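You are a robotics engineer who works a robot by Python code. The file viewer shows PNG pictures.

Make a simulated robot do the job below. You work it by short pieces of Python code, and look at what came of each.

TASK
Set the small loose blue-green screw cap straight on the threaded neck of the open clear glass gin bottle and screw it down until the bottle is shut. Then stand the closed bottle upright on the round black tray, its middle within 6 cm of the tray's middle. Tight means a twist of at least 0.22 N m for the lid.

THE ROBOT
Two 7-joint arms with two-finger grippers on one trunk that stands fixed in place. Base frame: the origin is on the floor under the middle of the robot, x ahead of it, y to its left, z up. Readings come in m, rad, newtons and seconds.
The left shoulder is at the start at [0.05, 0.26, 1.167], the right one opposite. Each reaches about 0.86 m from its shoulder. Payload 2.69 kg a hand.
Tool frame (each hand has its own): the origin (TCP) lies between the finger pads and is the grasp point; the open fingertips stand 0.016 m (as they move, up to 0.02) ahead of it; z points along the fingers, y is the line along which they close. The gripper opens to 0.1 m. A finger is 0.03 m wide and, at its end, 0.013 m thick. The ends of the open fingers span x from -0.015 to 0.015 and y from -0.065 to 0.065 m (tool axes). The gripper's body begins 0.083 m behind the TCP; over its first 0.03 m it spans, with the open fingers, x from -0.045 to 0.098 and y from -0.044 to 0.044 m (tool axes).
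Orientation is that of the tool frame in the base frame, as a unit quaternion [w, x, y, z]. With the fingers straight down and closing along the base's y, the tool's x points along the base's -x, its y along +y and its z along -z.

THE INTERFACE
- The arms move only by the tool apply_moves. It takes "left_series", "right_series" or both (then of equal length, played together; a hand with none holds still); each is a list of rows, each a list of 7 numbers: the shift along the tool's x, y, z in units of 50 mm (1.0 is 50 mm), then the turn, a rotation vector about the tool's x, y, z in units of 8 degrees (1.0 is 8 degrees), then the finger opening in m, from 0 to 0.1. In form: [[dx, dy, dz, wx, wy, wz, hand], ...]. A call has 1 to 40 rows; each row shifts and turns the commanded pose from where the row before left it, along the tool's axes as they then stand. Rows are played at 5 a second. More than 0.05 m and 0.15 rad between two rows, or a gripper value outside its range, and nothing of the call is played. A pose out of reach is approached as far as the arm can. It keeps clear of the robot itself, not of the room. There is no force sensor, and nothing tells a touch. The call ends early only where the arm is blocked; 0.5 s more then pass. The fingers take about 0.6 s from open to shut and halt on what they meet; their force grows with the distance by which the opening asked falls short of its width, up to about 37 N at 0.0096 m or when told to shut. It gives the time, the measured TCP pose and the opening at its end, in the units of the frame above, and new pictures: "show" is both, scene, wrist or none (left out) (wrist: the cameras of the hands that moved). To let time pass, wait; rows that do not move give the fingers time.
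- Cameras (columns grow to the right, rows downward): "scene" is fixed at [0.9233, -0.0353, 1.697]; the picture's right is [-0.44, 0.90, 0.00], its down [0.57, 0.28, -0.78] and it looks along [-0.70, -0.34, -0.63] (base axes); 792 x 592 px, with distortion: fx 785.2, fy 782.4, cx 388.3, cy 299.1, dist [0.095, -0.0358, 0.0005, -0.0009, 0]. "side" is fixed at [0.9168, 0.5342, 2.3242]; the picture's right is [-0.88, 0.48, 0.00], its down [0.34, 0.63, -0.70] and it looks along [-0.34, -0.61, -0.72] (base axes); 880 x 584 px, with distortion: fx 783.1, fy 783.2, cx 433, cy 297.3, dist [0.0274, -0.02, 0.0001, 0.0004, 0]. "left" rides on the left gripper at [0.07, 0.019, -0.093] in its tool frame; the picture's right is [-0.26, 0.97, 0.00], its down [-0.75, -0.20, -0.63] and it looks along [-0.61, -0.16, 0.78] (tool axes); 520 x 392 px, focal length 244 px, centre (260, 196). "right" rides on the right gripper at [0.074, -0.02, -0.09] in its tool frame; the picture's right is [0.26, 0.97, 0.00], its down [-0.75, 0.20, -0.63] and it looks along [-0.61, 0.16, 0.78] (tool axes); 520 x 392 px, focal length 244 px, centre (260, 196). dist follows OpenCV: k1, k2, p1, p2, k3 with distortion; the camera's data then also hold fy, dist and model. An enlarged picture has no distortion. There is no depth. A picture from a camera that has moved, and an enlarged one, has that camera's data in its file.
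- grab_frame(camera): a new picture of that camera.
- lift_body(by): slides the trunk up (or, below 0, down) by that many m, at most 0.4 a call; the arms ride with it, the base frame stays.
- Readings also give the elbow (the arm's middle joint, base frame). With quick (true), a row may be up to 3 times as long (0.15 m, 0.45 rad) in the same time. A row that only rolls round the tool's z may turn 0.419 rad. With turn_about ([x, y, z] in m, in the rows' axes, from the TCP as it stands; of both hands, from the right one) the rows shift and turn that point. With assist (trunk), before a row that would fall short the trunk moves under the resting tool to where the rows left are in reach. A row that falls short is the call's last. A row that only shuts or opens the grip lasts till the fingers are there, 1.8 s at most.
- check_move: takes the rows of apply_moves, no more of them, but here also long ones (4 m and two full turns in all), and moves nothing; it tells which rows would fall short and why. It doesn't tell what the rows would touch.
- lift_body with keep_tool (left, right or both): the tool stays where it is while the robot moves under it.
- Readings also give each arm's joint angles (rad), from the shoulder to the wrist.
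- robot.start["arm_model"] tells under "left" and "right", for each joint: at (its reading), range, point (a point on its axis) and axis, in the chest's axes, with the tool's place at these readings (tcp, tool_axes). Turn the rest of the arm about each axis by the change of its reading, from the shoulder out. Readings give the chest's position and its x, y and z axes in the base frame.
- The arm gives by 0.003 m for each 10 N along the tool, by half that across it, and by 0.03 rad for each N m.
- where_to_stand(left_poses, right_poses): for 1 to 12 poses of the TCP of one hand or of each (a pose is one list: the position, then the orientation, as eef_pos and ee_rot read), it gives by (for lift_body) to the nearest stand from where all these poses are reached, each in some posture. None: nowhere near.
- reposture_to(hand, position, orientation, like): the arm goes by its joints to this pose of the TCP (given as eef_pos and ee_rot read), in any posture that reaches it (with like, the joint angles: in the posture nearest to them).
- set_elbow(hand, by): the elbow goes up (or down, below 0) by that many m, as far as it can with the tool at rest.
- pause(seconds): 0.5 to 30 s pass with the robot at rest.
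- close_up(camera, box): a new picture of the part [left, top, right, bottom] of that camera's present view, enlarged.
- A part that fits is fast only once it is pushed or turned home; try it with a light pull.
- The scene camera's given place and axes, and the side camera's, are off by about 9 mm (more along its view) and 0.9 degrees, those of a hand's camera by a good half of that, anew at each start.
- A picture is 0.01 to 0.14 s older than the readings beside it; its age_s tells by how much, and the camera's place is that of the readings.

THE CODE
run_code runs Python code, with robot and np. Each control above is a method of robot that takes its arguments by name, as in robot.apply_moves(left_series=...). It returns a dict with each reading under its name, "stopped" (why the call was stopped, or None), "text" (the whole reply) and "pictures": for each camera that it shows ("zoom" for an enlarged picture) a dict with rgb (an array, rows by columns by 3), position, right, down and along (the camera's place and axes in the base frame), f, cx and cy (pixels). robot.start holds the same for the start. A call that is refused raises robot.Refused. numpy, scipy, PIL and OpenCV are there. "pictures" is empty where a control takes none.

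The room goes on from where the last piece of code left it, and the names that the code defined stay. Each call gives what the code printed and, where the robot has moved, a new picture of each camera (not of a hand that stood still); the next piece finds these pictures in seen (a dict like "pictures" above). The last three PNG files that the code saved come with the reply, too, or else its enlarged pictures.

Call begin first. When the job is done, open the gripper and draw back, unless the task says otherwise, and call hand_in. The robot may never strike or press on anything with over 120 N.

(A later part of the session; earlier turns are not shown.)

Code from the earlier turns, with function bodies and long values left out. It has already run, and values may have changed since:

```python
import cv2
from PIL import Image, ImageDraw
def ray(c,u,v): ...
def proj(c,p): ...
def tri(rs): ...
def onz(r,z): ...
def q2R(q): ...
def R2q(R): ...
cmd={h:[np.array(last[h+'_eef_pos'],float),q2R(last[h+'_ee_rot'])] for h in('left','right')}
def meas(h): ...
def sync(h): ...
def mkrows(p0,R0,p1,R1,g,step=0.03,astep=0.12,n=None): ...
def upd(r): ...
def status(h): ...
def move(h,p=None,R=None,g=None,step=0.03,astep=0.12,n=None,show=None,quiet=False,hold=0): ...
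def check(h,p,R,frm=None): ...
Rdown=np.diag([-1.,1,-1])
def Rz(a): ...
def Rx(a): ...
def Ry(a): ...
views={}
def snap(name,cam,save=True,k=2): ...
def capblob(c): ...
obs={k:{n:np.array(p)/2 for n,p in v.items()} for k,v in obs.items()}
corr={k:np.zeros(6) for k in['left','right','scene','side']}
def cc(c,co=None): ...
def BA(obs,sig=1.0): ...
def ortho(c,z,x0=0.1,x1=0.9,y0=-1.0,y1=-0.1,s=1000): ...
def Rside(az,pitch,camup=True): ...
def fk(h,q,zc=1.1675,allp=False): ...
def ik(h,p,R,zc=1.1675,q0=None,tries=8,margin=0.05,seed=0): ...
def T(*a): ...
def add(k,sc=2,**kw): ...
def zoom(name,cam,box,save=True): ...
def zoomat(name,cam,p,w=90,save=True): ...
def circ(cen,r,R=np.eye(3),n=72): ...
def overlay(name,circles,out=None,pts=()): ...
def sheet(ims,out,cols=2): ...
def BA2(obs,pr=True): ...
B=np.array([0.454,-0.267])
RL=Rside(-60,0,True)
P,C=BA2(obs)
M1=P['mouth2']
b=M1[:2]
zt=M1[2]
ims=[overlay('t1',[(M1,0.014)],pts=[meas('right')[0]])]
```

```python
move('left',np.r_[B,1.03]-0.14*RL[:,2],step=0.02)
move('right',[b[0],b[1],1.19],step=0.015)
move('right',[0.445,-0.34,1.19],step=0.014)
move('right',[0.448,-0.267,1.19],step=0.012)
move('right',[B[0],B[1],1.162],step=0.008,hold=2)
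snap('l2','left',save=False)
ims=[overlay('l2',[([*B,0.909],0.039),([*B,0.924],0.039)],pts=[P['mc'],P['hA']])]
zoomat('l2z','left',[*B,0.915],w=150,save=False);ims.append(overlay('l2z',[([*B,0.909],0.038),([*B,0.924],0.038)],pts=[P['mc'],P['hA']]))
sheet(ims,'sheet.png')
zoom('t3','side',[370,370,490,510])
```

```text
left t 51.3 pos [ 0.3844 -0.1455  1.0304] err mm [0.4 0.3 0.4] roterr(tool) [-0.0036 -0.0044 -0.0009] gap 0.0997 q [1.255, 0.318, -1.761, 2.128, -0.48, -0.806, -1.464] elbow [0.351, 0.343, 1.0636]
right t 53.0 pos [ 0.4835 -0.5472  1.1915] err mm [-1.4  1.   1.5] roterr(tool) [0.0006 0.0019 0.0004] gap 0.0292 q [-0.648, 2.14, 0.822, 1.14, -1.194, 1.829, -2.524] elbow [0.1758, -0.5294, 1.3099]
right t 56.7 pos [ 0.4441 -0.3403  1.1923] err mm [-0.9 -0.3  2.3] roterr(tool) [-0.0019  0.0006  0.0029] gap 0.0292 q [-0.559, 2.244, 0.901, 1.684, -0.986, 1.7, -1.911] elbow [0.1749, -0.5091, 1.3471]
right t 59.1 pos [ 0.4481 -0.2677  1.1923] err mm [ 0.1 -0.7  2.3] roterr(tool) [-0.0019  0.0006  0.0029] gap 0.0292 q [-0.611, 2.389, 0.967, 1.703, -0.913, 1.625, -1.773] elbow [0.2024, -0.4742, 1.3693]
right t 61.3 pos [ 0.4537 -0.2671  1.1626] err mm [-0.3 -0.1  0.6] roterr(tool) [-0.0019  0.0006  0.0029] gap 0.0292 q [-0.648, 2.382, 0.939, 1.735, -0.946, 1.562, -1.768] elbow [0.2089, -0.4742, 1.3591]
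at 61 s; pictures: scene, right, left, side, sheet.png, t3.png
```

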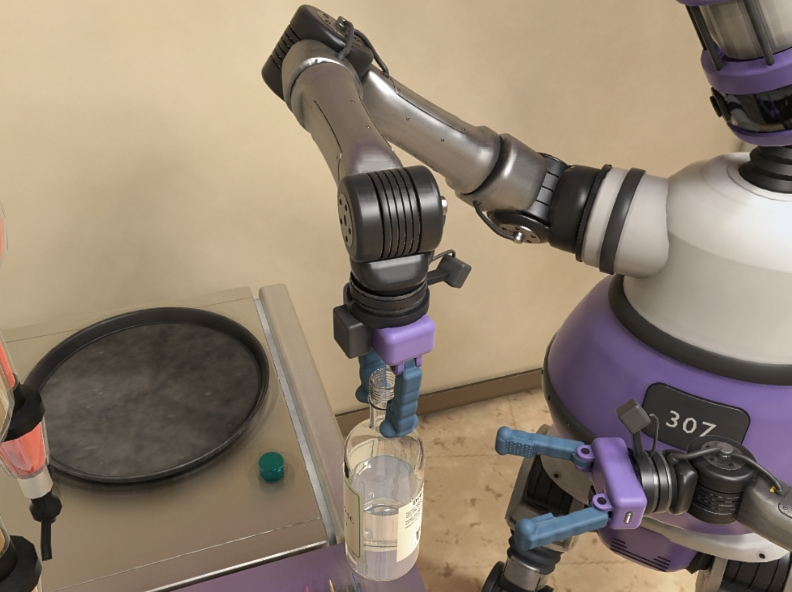

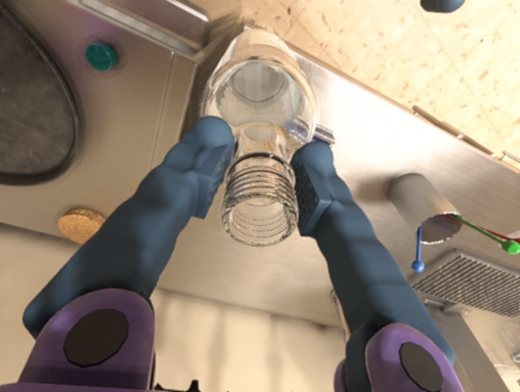

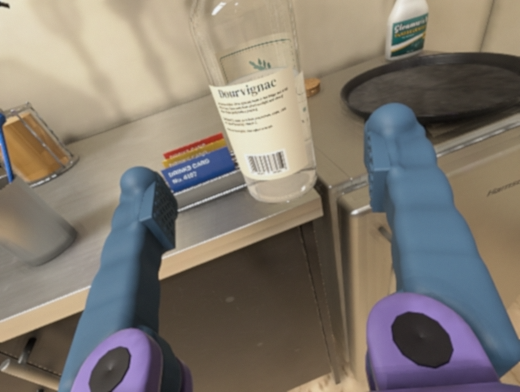

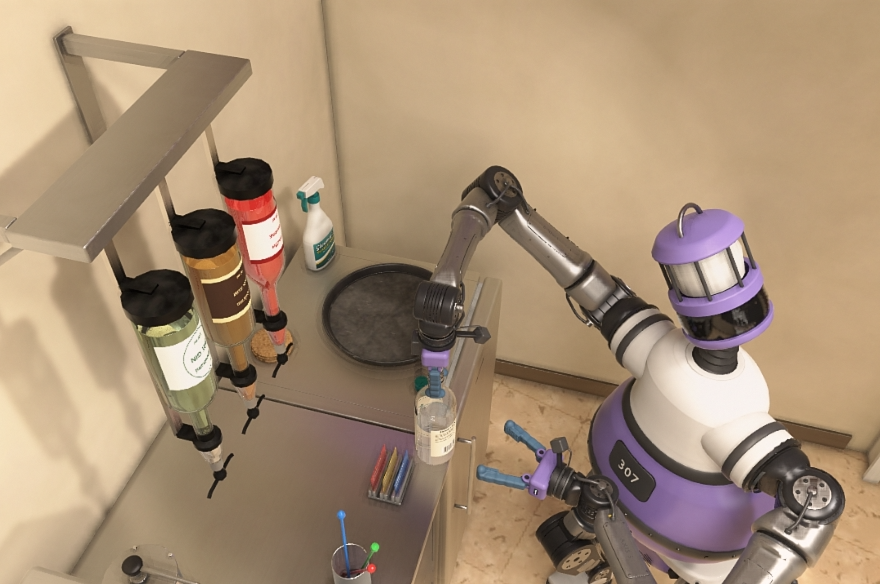

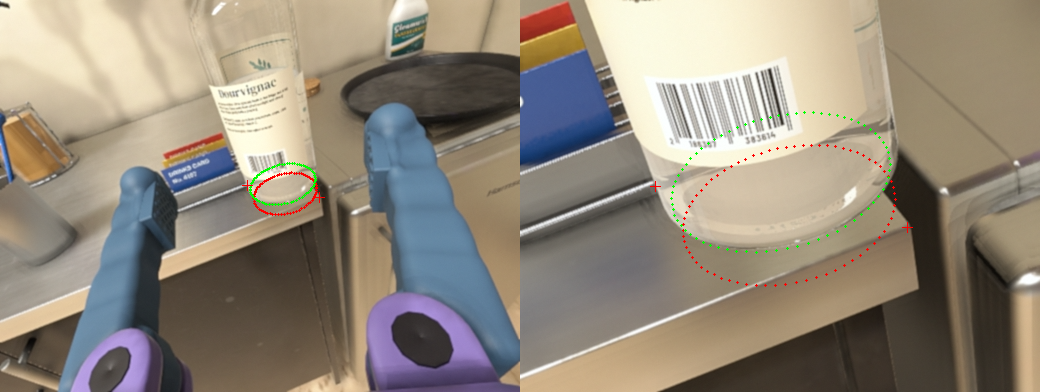

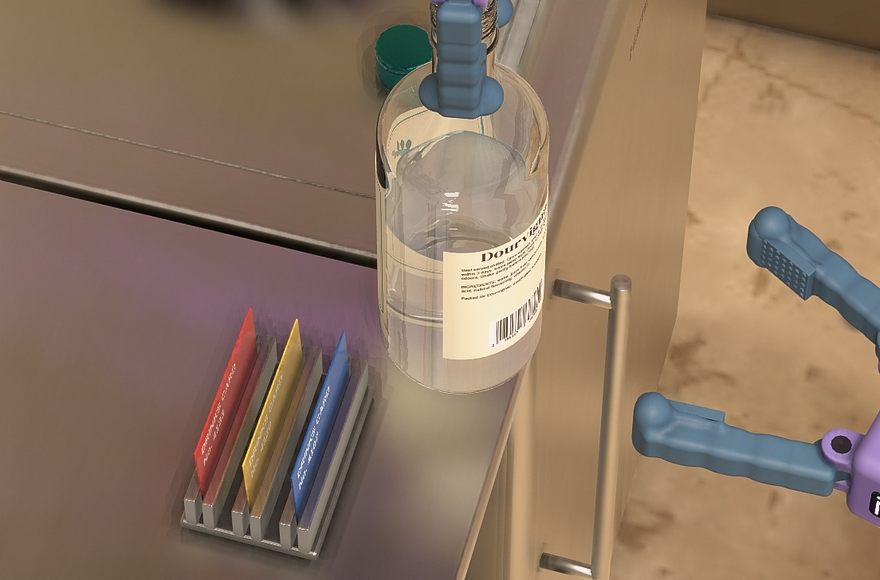

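```python
B=np.array([0.456,-0.267])
def track(a,b_,box):
    g=lambda c:cv2.cvtColor(np.ascontiguousarray(c['rgb']),cv2.COLOR_RGB2GRAY).astype('f4')
    A,Bq=g(a),g(b_);l,t,r_,bt=box
    m=cv2.matchTemplate(Bq,A[t:bt,l:r_],cv2.TM_CCOEFF_NORMED);_,mx,_,(x,y)=cv2.minMaxLoc(m)
    def sub(a,b,c): return 0.5*(a-c)/(a-2*b+c)
    try: dx=sub(*m[y,x-1:x+2]);dy=sub(*m[y-1:y+2,x])
    except Exception: dx=dy=0
    return round(float(x+dx-l),2),round(float(y+dy-t),2),round(mx,2)
box=[215,130,345,228]
ref=zoom('ref','left',box,save=True)
for z in (1.152,1.149,1.147,1.145):
    move('right',[*B,z],step=0.004,hold=2)
    c=zoom('cur','left',box,save=True)
    print(z,track(ref,c,(130,90,290,170)))
```

```text
right t 62.4 pos [ 0.4554 -0.2665  1.154 ] err mm [-0.6  0.5  2. ] roterr(tool) [-0.0019  0.0006  0.0029] gap 0.0292 q [-0.661, 2.382, 0.93, 1.745, -0.956, 1.539, -1.765] elbow [0.2129, -0.4787, 1.3584]
1.152 (0.96, 35.33, 0.66)
right t 63.1 pos [ 0.4562 -0.2659  1.1518] err mm [0.2 1.1 2.8] roterr(tool) [-0.0019  0.0006  0.0029] gap 0.0292 q [-0.663, 2.379, 0.927, 1.751, -0.96, 1.534, -1.765] elbow [0.2103, -0.4766, 1.358]
1.149 (3.92, 43.62, 0.61)
right t 63.8 pos [ 0.4551 -0.2647  1.1515] err mm [-0.9  2.3  4.5] roterr(tool) [-0.0025 -0.0013  0.0029] gap 0.0292 q [-0.661, 2.377, 0.925, 1.754, -0.962, 1.531, -1.763] elbow [0.2138, -0.4786, 1.356]
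1.147 (3.06, 43.83, 0.61)
right t 64.5 pos [ 0.455  -0.2648  1.1515] err mm [-1.   2.2  6.5] roterr(tool) [-0.0025 -0.0013  0.0029] gap 0.0292 q [-0.661, 2.377, 0.925, 1.754, -0.962, 1.531, -1.763] elbow [0.2138, -0.4786, 1.356]
1.145 (2.77, 44.29, 0.6)
at 65 s; pictures: scene, right, left, side, ref.png, cur.png
```

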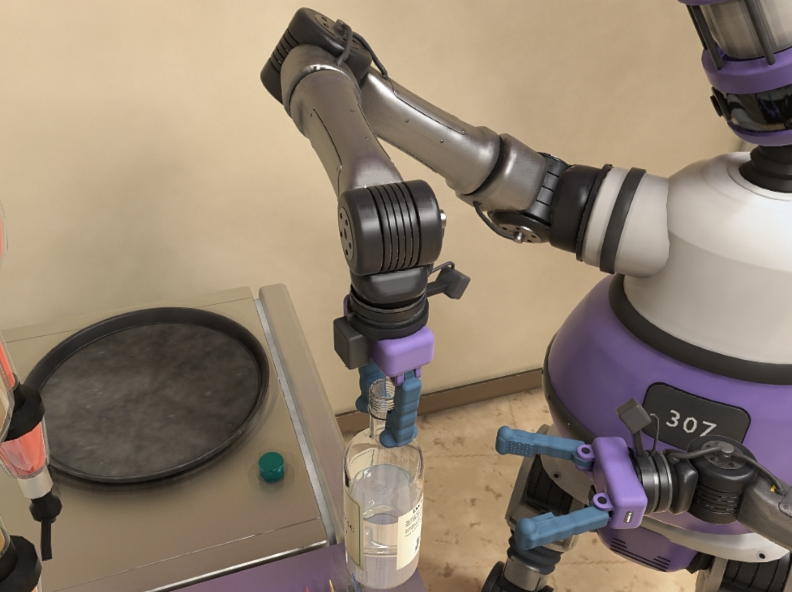

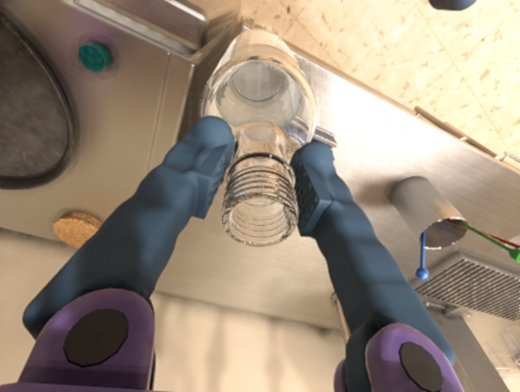

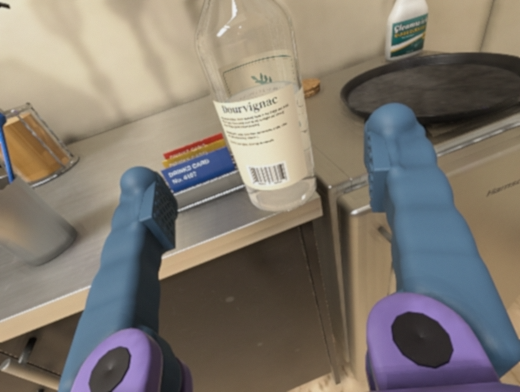

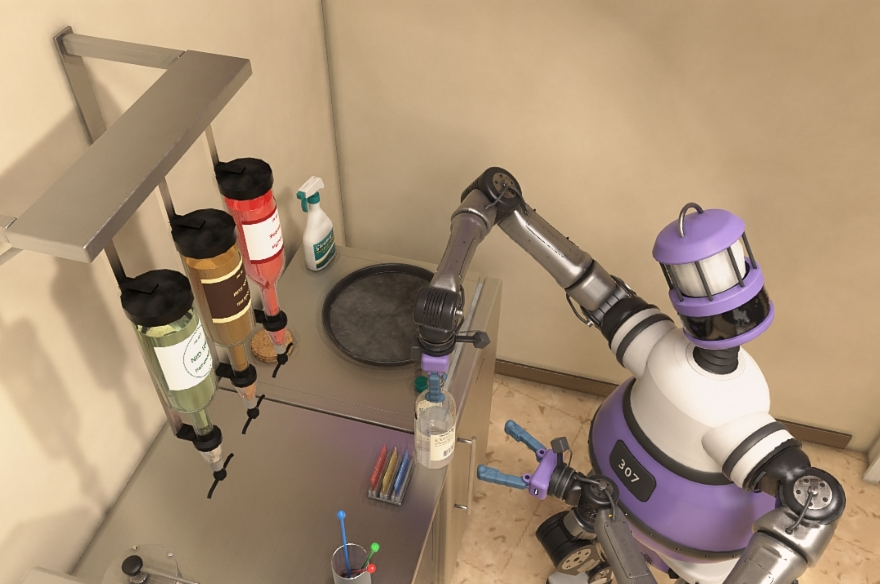

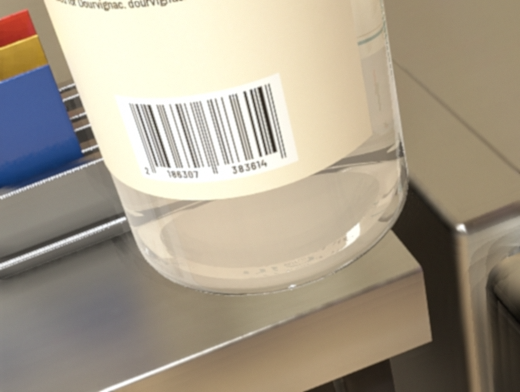

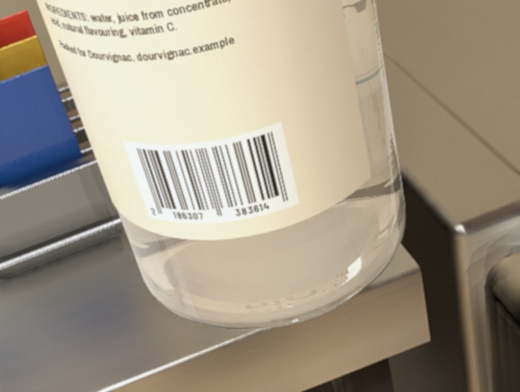

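```python
move('right',[*B,1.149],hold=1)
Bm=np.array([0.4555,-0.2658])
move('left',np.r_[Bm,1.03]-0.07*RL[:,2],step=0.015,hold=2)
snap('l3','left',save=False)
im=overlay('l3',[([*Bm,0.911],0.039),([*Bm,0.97],0.040),([*Bm,1.03],0.040),([*Bm,1.07],0.040)],pts=[P['mc'],P['hA']]);im.resize((1040,784),Image.LANCZOS).save('ov.png')
```

```text
right t 65.0 pos [ 0.4554 -0.2651  1.1515] err mm [-0.6  1.9  2.5] roterr(tool) [-0.0038  0.0012  0.0004] gap 0.0292 q [-0.66, 2.377, 0.925, 1.752, -0.96, 1.531, -1.765] elbow [0.2128, -0.4779, 1.3538]
left t 66.5 pos [ 0.4207 -0.2043  1.0309] err mm [0.2 0.9 0.9] roterr(tool) [-0.0023 -0.0012 -0.0007] gap 0.0997 q [1.264, 0.147, -1.719, 1.881, -0.443, -0.726, -1.443] elbow [0.3625, 0.2895, 1.0649]
at 67 s; pictures: scene, left, side, ov.png
```

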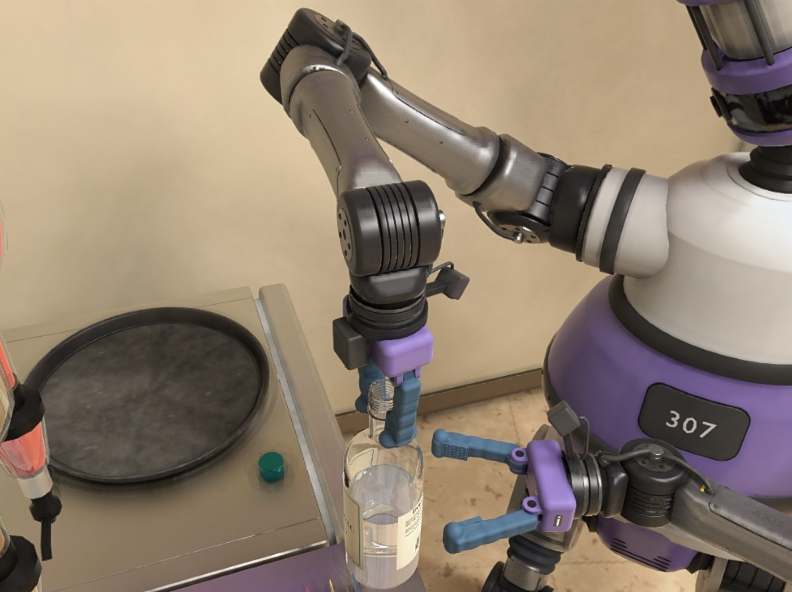

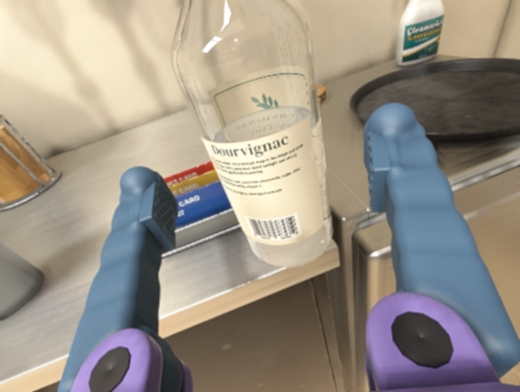

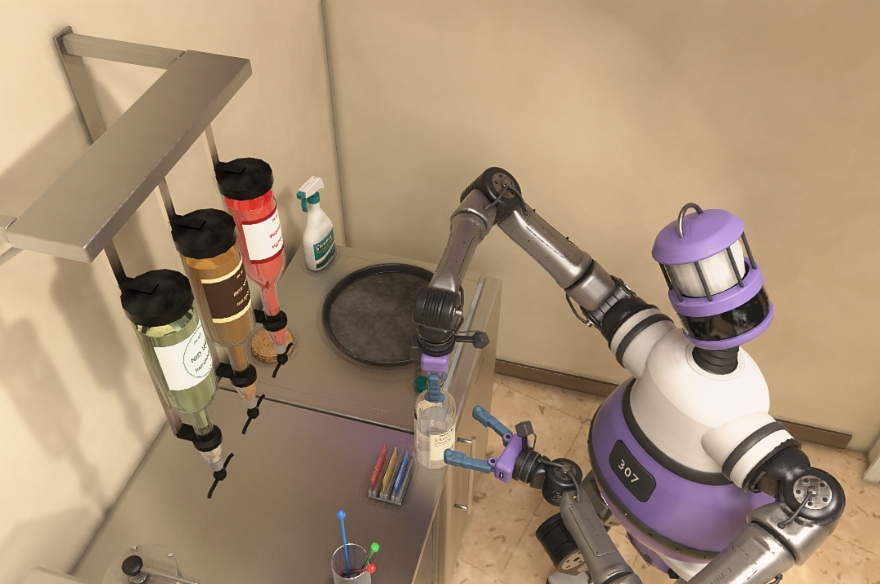

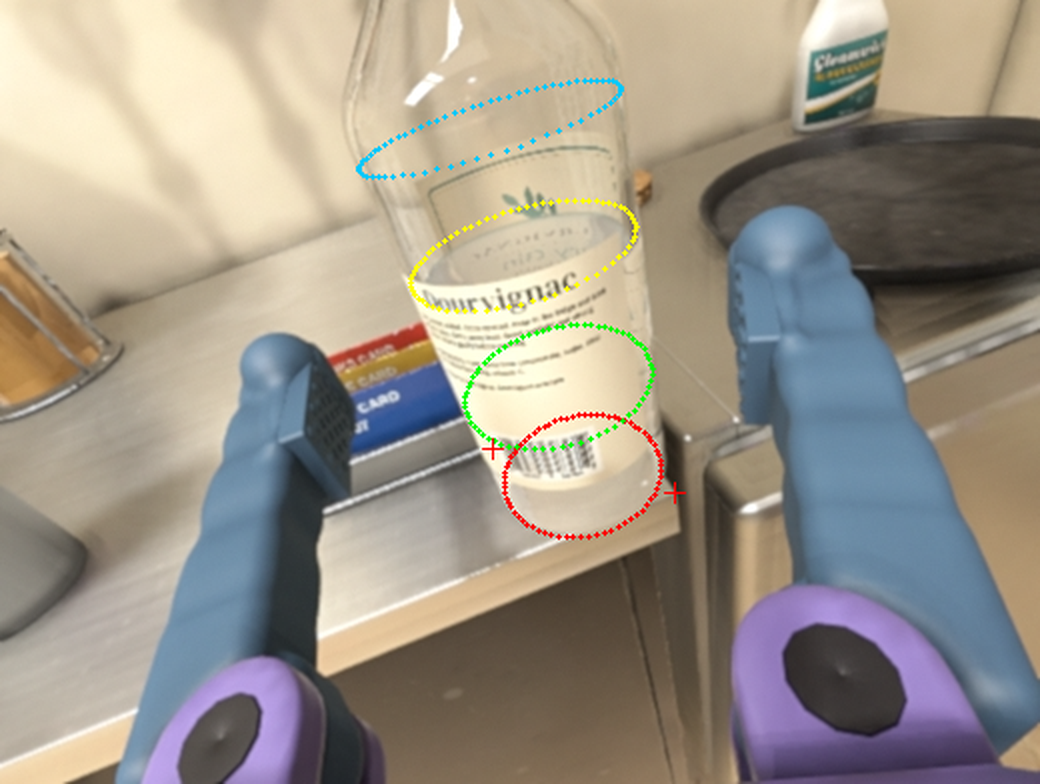

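```python
move('left',np.r_[Bm,1.03],step=0.012,hold=2)
move('left',g=0.090,hold=1)
snap('l4','left',save=False);snap('r4','right',save=False)
move('right',g=0.05,hold=3)
snap('l5','left',save=False);snap('r5','right',save=False)
im=overlay('l5',[([*Bm,0.911],0.039),([*Bm,0.97],0.041),([*Bm,1.03],0.041),([*Bm,1.07],0.041)]);im.resize((1040,784),Image.LANCZOS).save('ov.png')
zoom('t3','scene',[310,370,490,590])
```

```text
left t 68.2 pos [ 0.4557 -0.2647  1.0309] err mm [0.2 1.1 0.9] roterr(tool) [-0.0028 -0.0017 -0.0026] gap 0.0997 q [1.267, -0.026, -1.686, 1.607, -0.433, -0.621, -1.415] elbow [0.3642, 0.2303, 1.0641]
left t 69.0 pos [ 0.456  -0.2642  1.0299] err mm [ 0.5  1.6 -0.1] roterr(tool) [-0.0048 -0.0037 -0.0021] gap 0.0899 q [1.267, -0.024, -1.686, 1.609, -0.433, -0.621, -1.415] elbow [0.3644, 0.2337, 1.0682]
right t 70.8 pos [ 0.4549 -0.2652  1.152 ] err mm [-1.1  1.8  3. ] roterr(tool) [-0.0013  0.0025  0.0004] gap 0.0504 q [-0.66, 2.377, 0.923, 1.752, -0.96, 1.532, -1.766] elbow [0.2129, -0.4784, 1.3587]
at 71 s; pictures: scene, right, left, side, ov.png, t3.png
```

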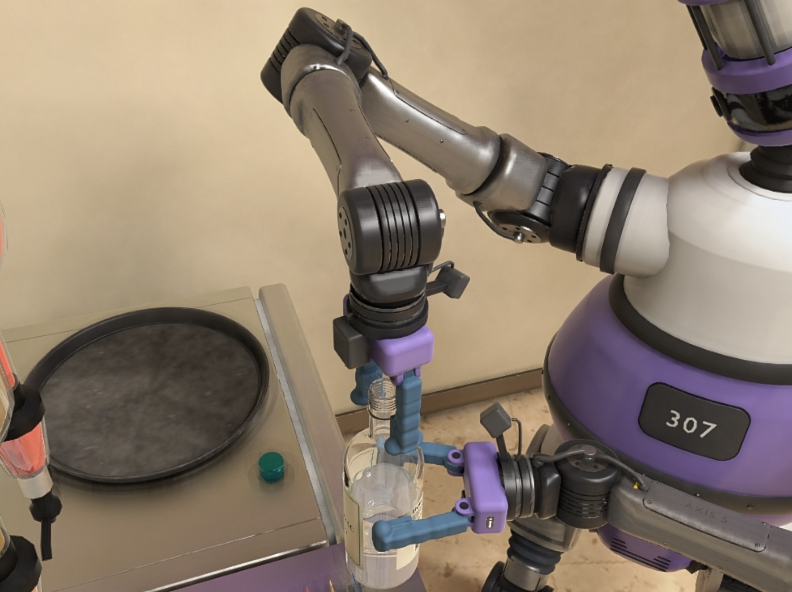

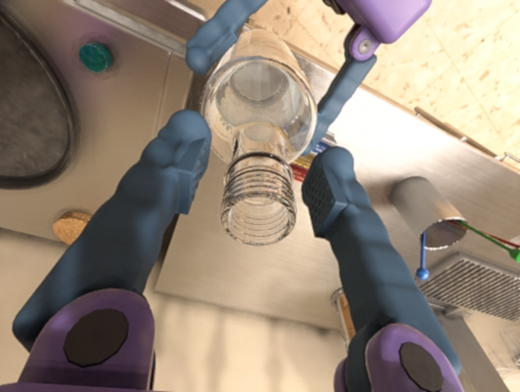

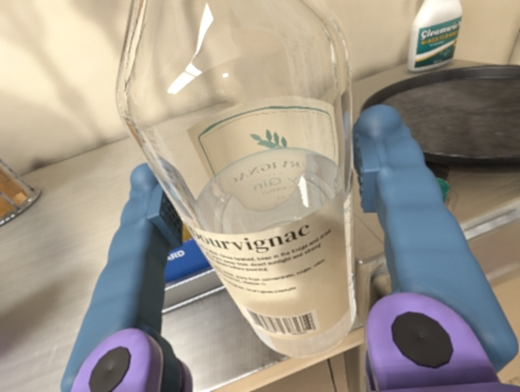

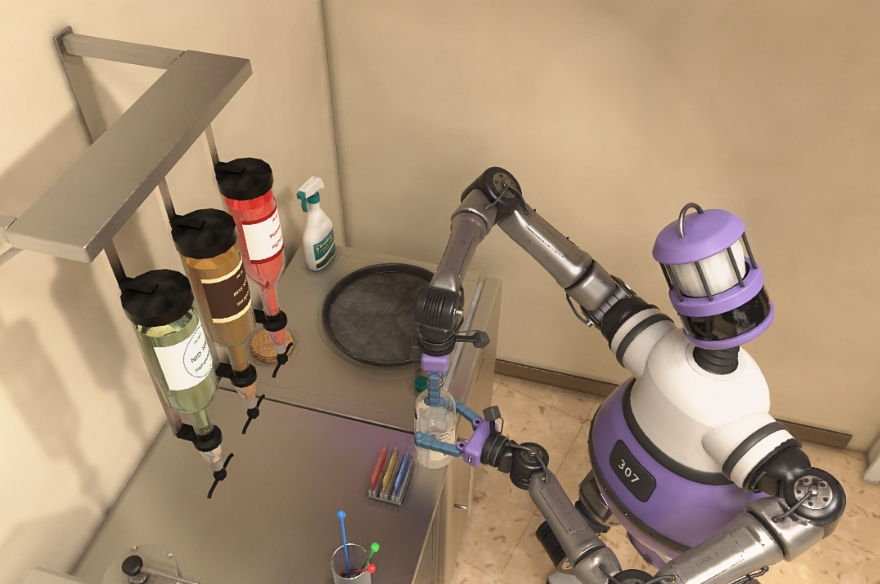

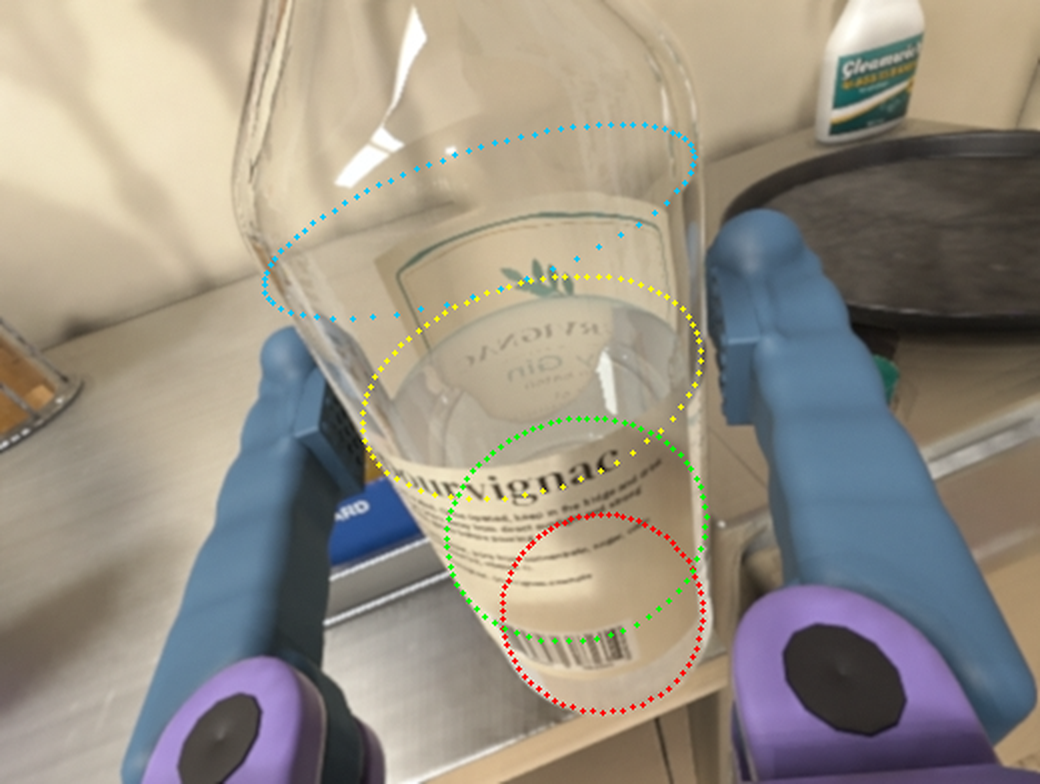

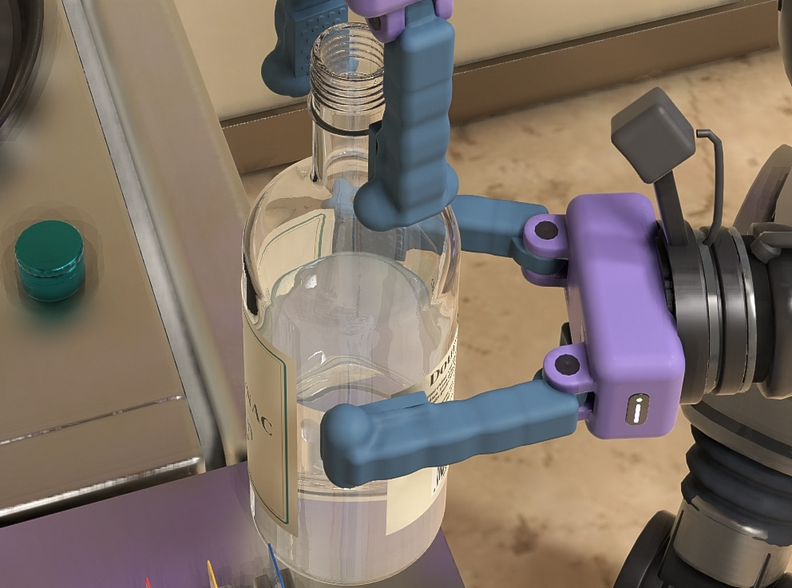

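```python
nb=[200,150,320,260]
ref=zoom('ref','right',nb,save=False)
move('left',g=0.085,hold=1)
move('left',g=0.079,hold=1)
move('left',g=0.0,hold=3)
c=zoom('cur','right',nb,save=False);print(c['f'],track(ref,c,(120,100,400,340)))
sheet([Image.fromarray(ref['rgb']),Image.fromarray(c['rgb'])],'sheet.png')
status('right')
```

```text
left t 72.2 pos [ 0.4544 -0.2653  1.0319] err mm [-1.1  0.5  1.9] roterr(tool) [-0.0009 -0.0012 -0.0007] gap 0.0845 q [1.267, -0.026, -1.686, 1.606, -0.433, -0.62, -1.415] elbow [0.3632, 0.2332, 1.0667]
left t 73.1 pos [ 0.4535 -0.2653  1.0311] err mm [-2.   0.5  1.1] roterr(tool) [ 0.0003 -0.0019  0.0005] gap 0.0825 q [1.267, -0.028, -1.686, 1.606, -0.433, -0.62, -1.417] elbow [0.3632, 0.2332, 1.0667]
left t 74.3 pos [ 0.4535 -0.2652  1.0311] err mm [-2.   0.6  1.1] roterr(tool) [-0.0036 -0.0019  0.0005] gap 0.0824 q [1.267, -0.028, -1.686, 1.606, -0.435, -0.62, -1.415] elbow [0.3632, 0.2332, 1.0667]
868.5 (1.39, 4.04, 0.95)
right t 74.3 pos [ 0.4547 -0.265   1.1517] err mm [-1.3  2.   2.7] roterr(tool) [-0.0019  0.0006  0.0004] gap 0.0504 q [-0.661, 2.377, 0.923, 1.752, -0.96, 1.531, -1.766] elbow [0.2137, -0.4785, 1.357]
at 74 s; pictures: scene, left, side, sheet.png
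```

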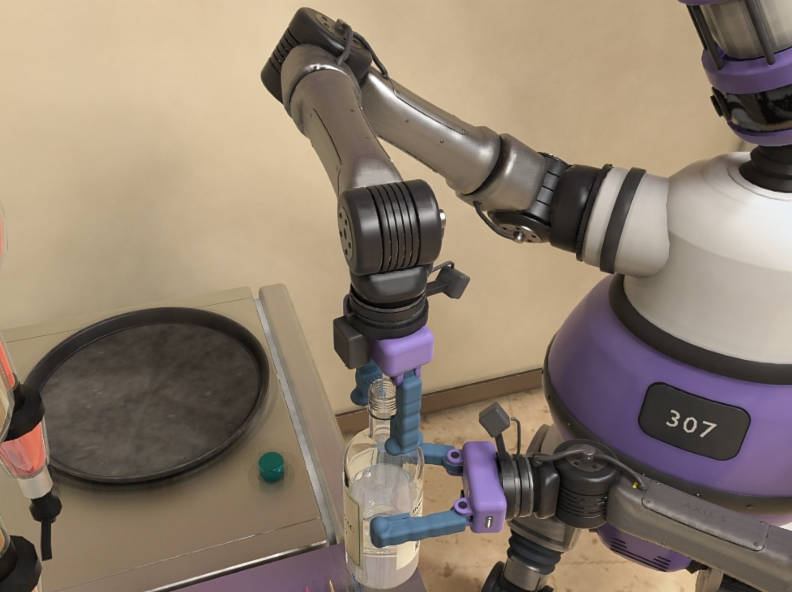

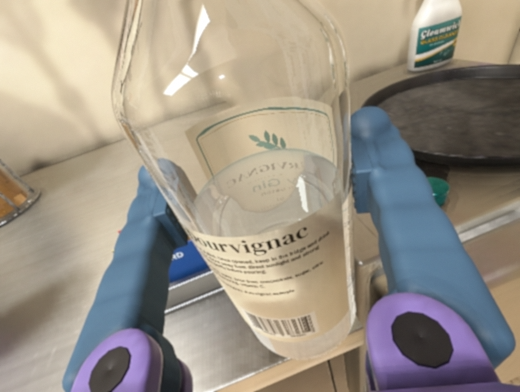

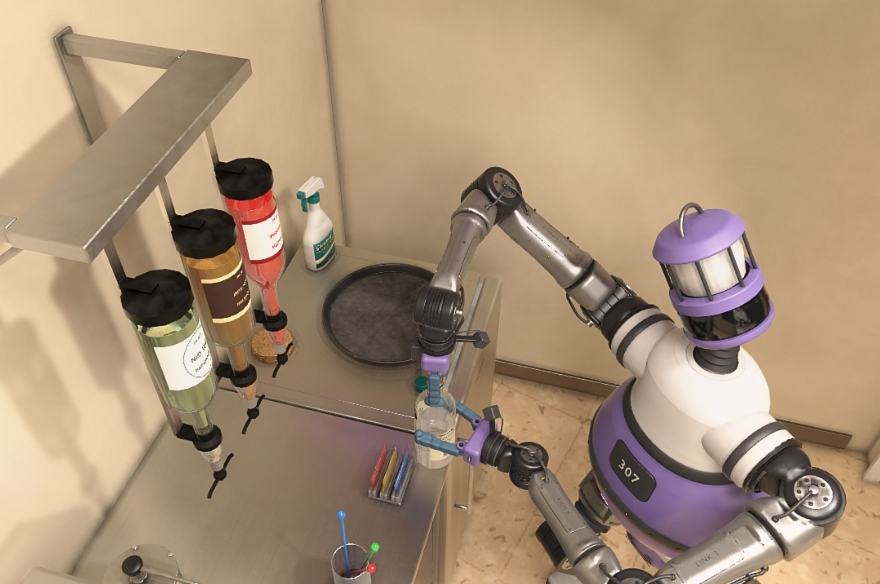

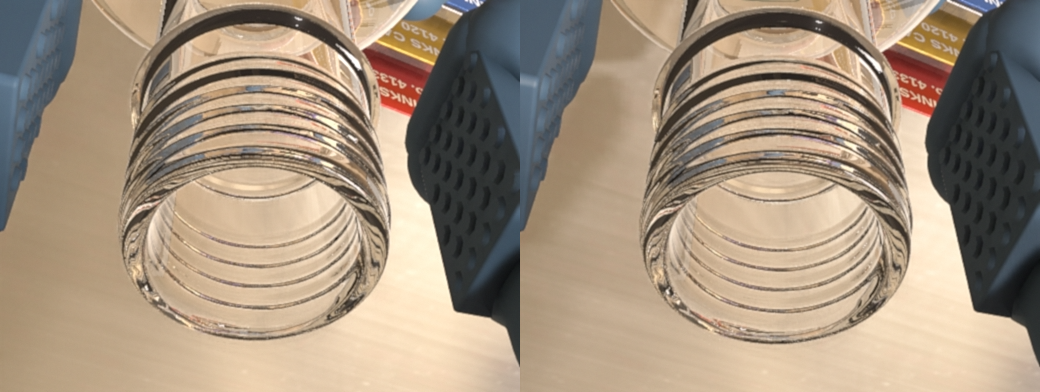

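```python
M2=np.array([0.4555,-0.2660,1.178])
move('right',g=0.07)
move('right',[0.4555,-0.2668,1.205],step=0.015)
ims=[];mbox=[210,115,310,190]
for i,yaw in enumerate([-35,-125,-215,-305]):
    move('right',[0.4555,-0.2668,1.205],Rz(yaw)@Rdown,hold=2,astep=0.14)
    zoom('n%d'%i,'right',mbox,save=False)
    ims.append(overlay('n%d'%i,[(M2,0.0138)]))
sheet(ims,'sheet.png')
zoomat('nsc','scene',M2,w=132);zoomat('nsd','side',M2,w=146)
```

```text
right t 74.9 pos [ 0.4552 -0.2646  1.1519] err mm [-0.8  2.4  2.9] roterr(tool) [-0.0019  0.0006  0.0004] gap 0.0702 q [-0.661, 2.379, 0.923, 1.751, -0.96, 1.531, -1.766] elbow [0.2108, -0.4759, 1.3582]
right t 76.2 pos [ 0.4537 -0.2652  1.2076] err mm [-1.8  1.6  2.6] roterr(tool) [-0.0038  0.0012  0.0004] gap 0.0702 q [-0.609, 2.419, 0.976, 1.635, -0.894, 1.656, -1.801] elbow [0.2071, -0.4656, 1.3715]
right t 76.8 pos [ 0.4537 -0.2651  1.2075] err mm [-1.8  1.7  2.5] roterr(tool) [-0.0019  0.0006  0.0004] gap 0.0702 q [-0.609, 2.419, 0.976, 1.637, -0.895, 1.656, -1.801] elbow [0.2071, -0.4656, 1.3715]
right t 79.7 pos [ 0.4552 -0.267   1.2069] err mm [-0.3 -0.2  1.9] roterr(tool) [-0.0027  0.0009  0.0013] gap 0.0702 q [-0.553, 2.449, 0.885, 1.637, -0.852, 1.614, -0.265] elbow [0.2013, -0.4634, 1.384]
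right t 82.7 pos [ 0.4553 -0.2665  1.2075] err mm [-0.2  0.3  2.5] roterr(tool) [ 0.      0.     -0.0015] gap 0.0702 q [-0.536, 2.464, 0.857, 1.634, -0.833, 1.6, 1.288] elbow [0.1977, -0.4531, 1.3883]
right t 85.6 pos [ 0.4543 -0.2665  1.2073] err mm [-1.2  0.3  2.3] roterr(tool) [ 0.0045  0.0001 -0.0032] gap 0.0702 q [-0.476, 2.506, 0.761, 1.639, -0.777, 1.552, 2.815] elbow [0.188, -0.4436, 1.4053]
at 86 s; pictures: scene, right, left, side, sheet.png, nsc.png, nsd.png
```

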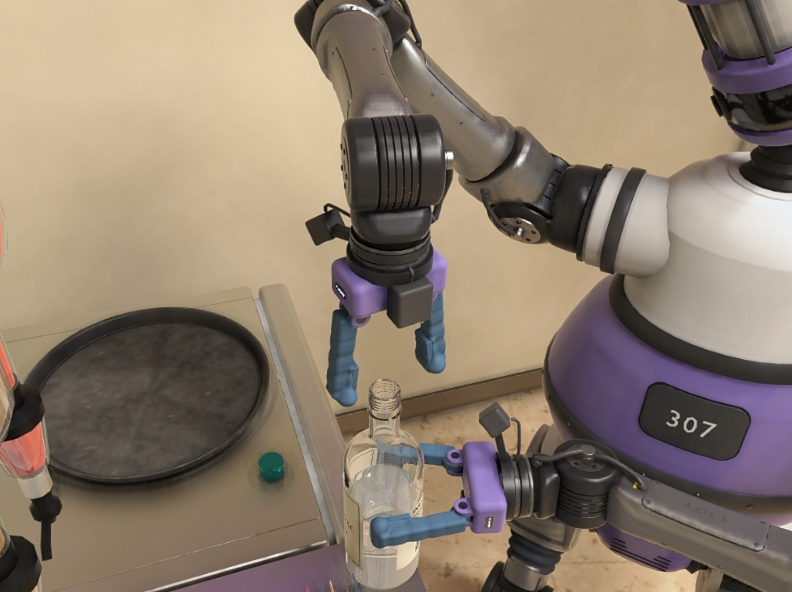

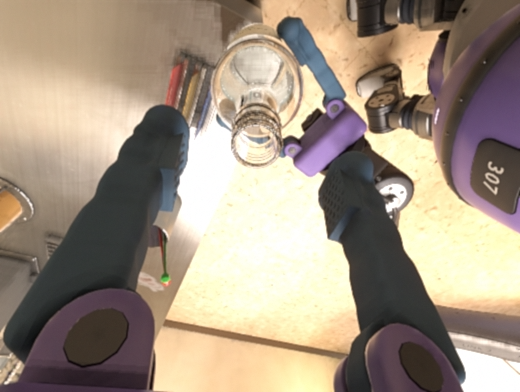

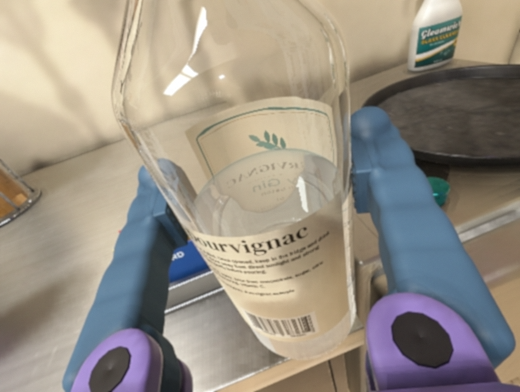

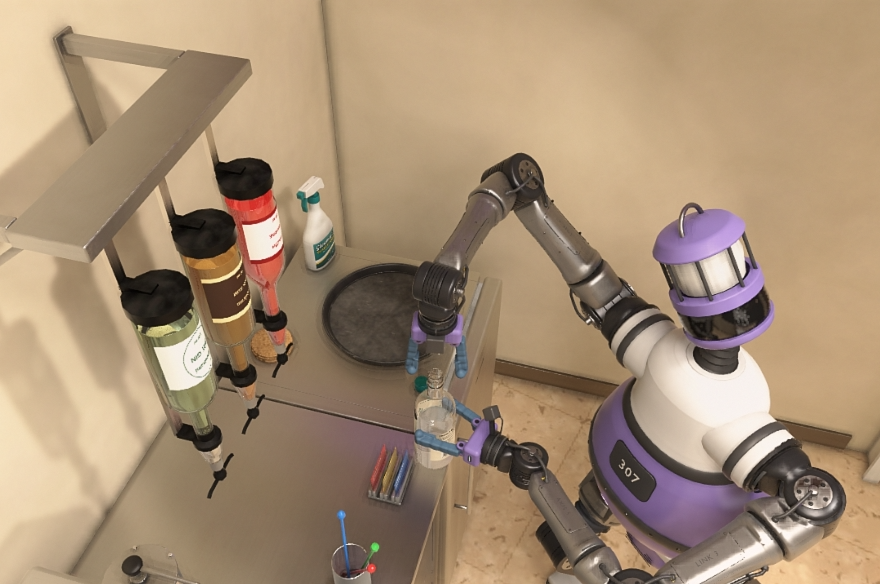

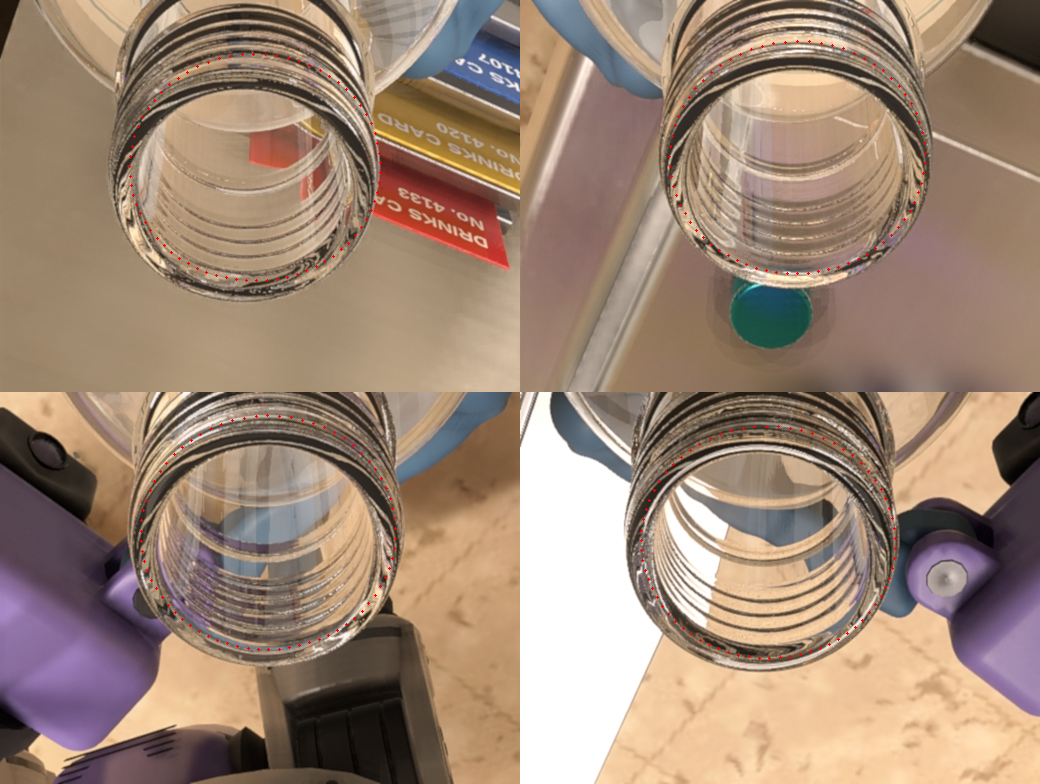

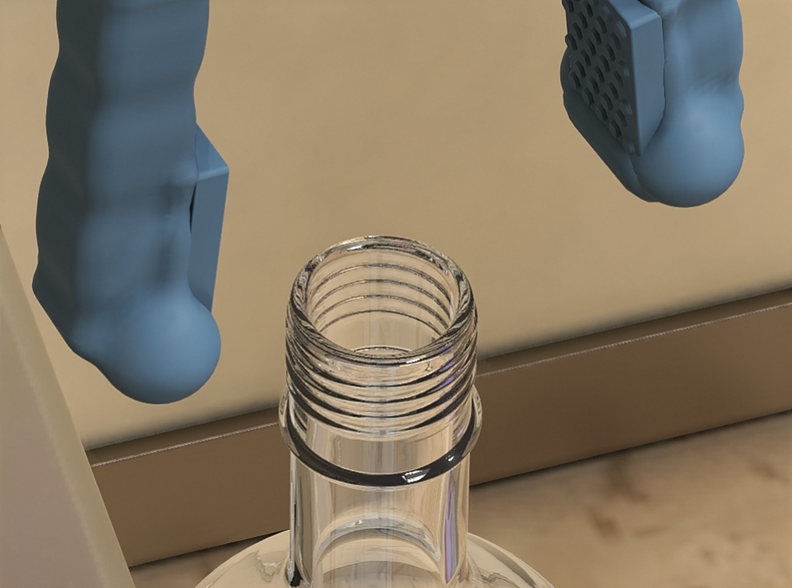

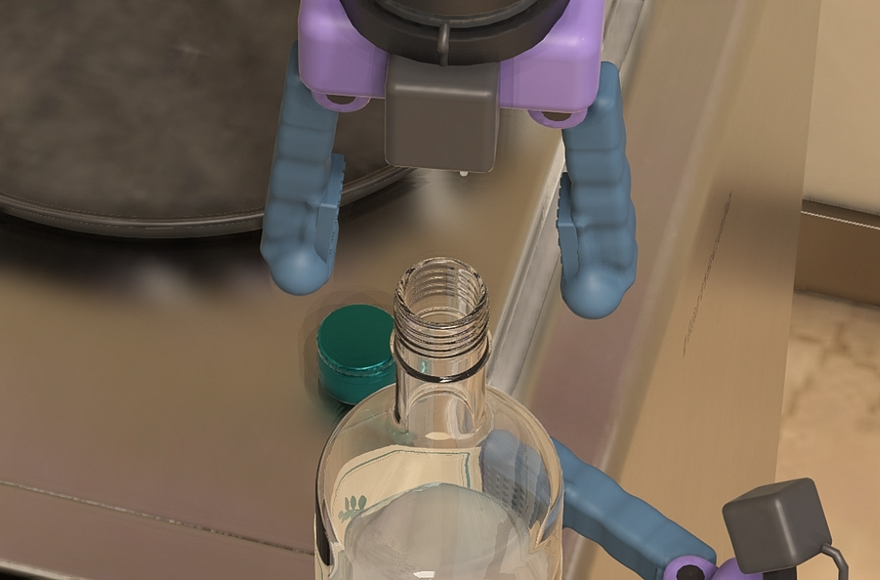

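```python
cp=P['captop'].copy()
move('right',[0.4555,-0.2668,1.23],Rz(-200)@Rdown,astep=0.14)
move('right',[0.42,-0.40,1.22],Rz(-90)@Rdown,astep=0.14)
move('right',[cp[0],cp[1],1.10],Rz(-45)@Rdown)
check('right',[cp[0],cp[1],0.872],Rz(-45)@Rdown)
move('right',[cp[0],cp[1],0.93],hold=2)
status('left')
zoomat('c0','right',cp,w=100,save=False)
overlay('c0',[(cp,0.016),(cp-[0,0,0.0215],0.016)],'ov.png')
```

```text
right t 88.8 pos [ 0.4556 -0.2661  1.2313] err mm [0.1 0.7 1.3] roterr(tool) [ 0.002  -0.0003 -0.0033] gap 0.0702 q [-0.677, 2.407, 1.126, 1.571, -0.937, 1.772, 1.098] elbow [0.2184, -0.4699, 1.3612]
right t 92.2 pos [ 0.4197 -0.3989  1.2224] err mm [-0.3  1.1  2.4] roterr(tool) [-0.0042  0.0042 -0.0028] gap 0.0702 q [-0.428, 2.142, 0.836, 1.641, -1.012, 1.826, -1.079] elbow [0.1423, -0.5284, 1.3365]
right t 94.1 pos [ 0.3722 -0.473   1.1036] err mm [-1.3  1.6  3.6] roterr(tool) [ 0.      0.     -0.0077] gap 0.0702 q [-0.398, 1.71, 0.738, 1.895, -1.333, 1.845, -1.93] elbow [0.0864, -0.5827, 1.2154]
every row is in reach
right t 95.8 pos [ 0.3749 -0.4734  0.9332] err mm [1.4 1.2 3.2] roterr(tool) [ 0.0018 -0.0008 -0.004 ] gap 0.0702 q [-0.597, 1.62, 0.476, 1.979, -1.583, 1.445, -1.925] elbow [0.0782, -0.5898, 1.18]
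left t 95.8 pos [ 0.4543 -0.2652  1.031 ] err mm [-1.2  0.6  1. ] roterr(tool) [-0.0016  0.      0.    ] gap 0.0824 q [1.265, -0.026, -1.686, 1.604, -0.436, -0.618, -1.415] elbow [0.3642, 0.2308, 1.0685]
at 96 s; pictures: scene, right, left, side, ov.png
```

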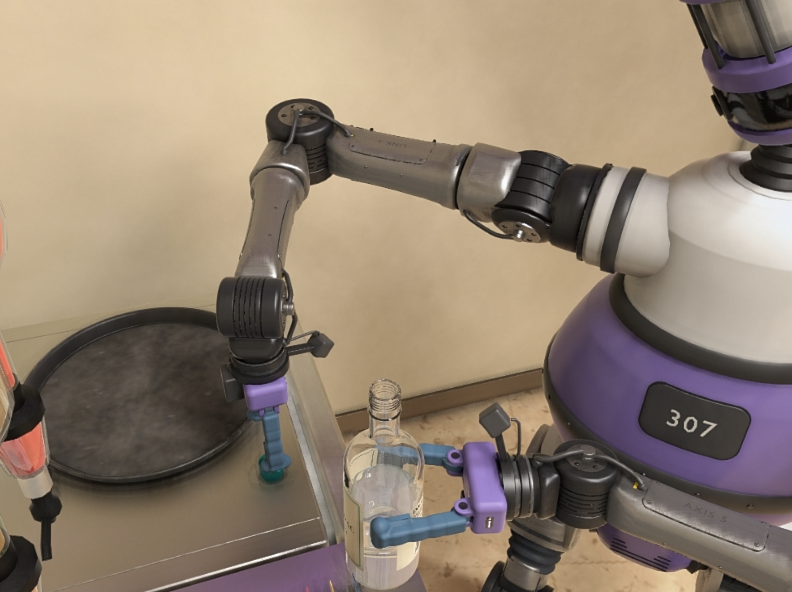

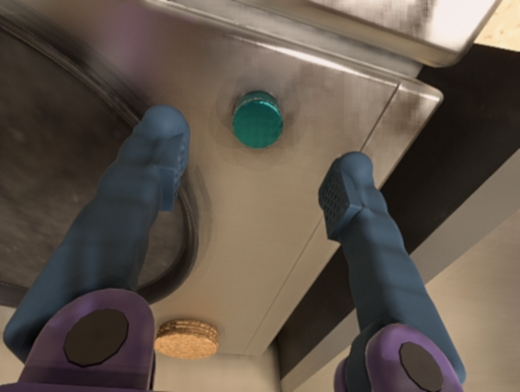

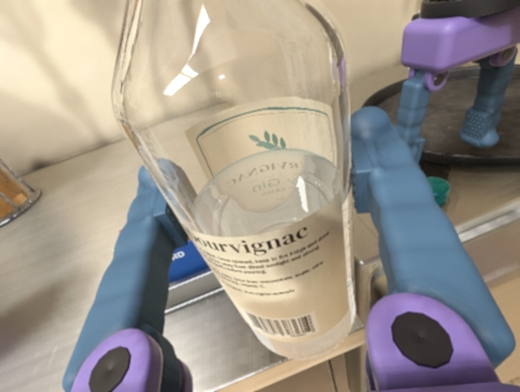

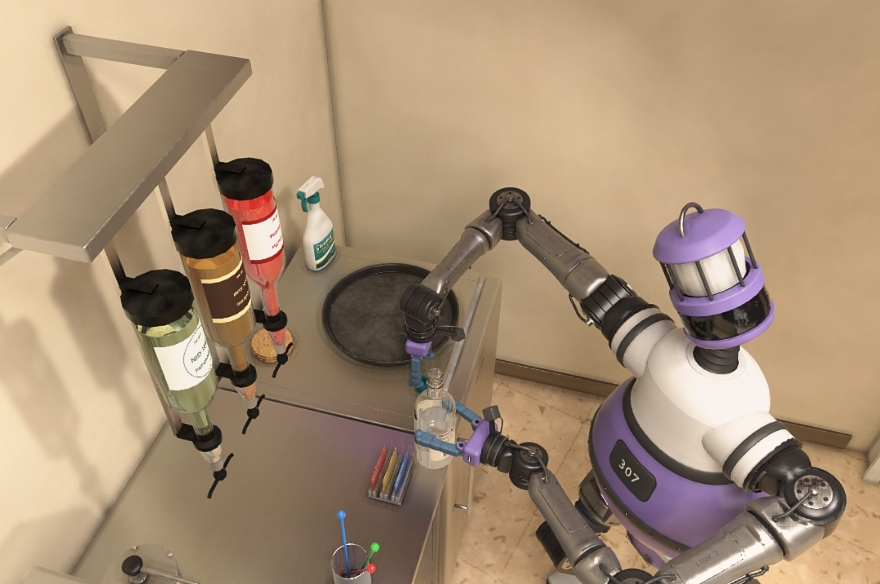

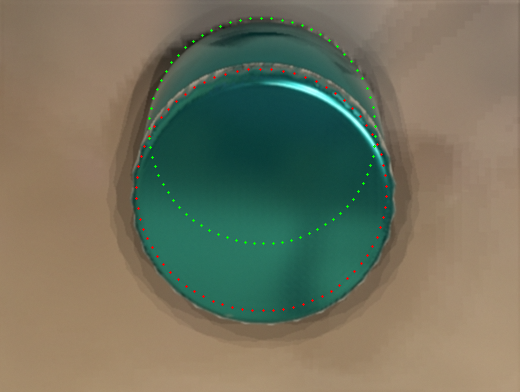

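```python
move('right',[cp[0]-0.0005,cp[1]-0.001,0.91],Rz(-135)@Rdown,g=0.055,astep=0.14,hold=1)
zoomat('c1','right',cp,w=110,save=False)
move('right',[cp[0]-0.0005,cp[1]-0.001,0.878],step=0.01,hold=2)
zoomat('c2','right',cp,w=200,save=False)
sheet([overlay(k,[(cp,0.0168),(cp-[0,0,0.0215],0.0168)],pts=[meas('right')[0]]) for k in('c1','c2')],'sheet.png')
zoomat('csc','scene',cp,w=132,save=False)
overlay('csc',[(cp,0.0168),(cp-[0,0,0.0215],0.0168)],'ov.png',pts=[meas('right')[0]])
```

```text
right t 98.8 pos [ 0.3731 -0.4731  0.913 ] err mm [0.1 2.5 3. ] roterr(tool) [-0.0029 -0.0034 -0.0005] gap 0.0554 q [-0.583, 1.635, 0.403, 1.976, -1.595, 1.386, -0.349] elbow [0.0799, -0.5887, 1.1788]
right t 100.1 pos [ 0.3734 -0.4749  0.8804] err mm [0.4 0.7 2.4] roterr(tool) [-0.0029 -0.0034 -0.0005] gap 0.0554 q [-0.66, 1.679, 0.351, 1.958, -1.611, 1.253, -0.34] elbow [0.0912, -0.5875, 1.1891]
at 100 s; pictures: scene, right, left, side, sheet.png, ov.png
```

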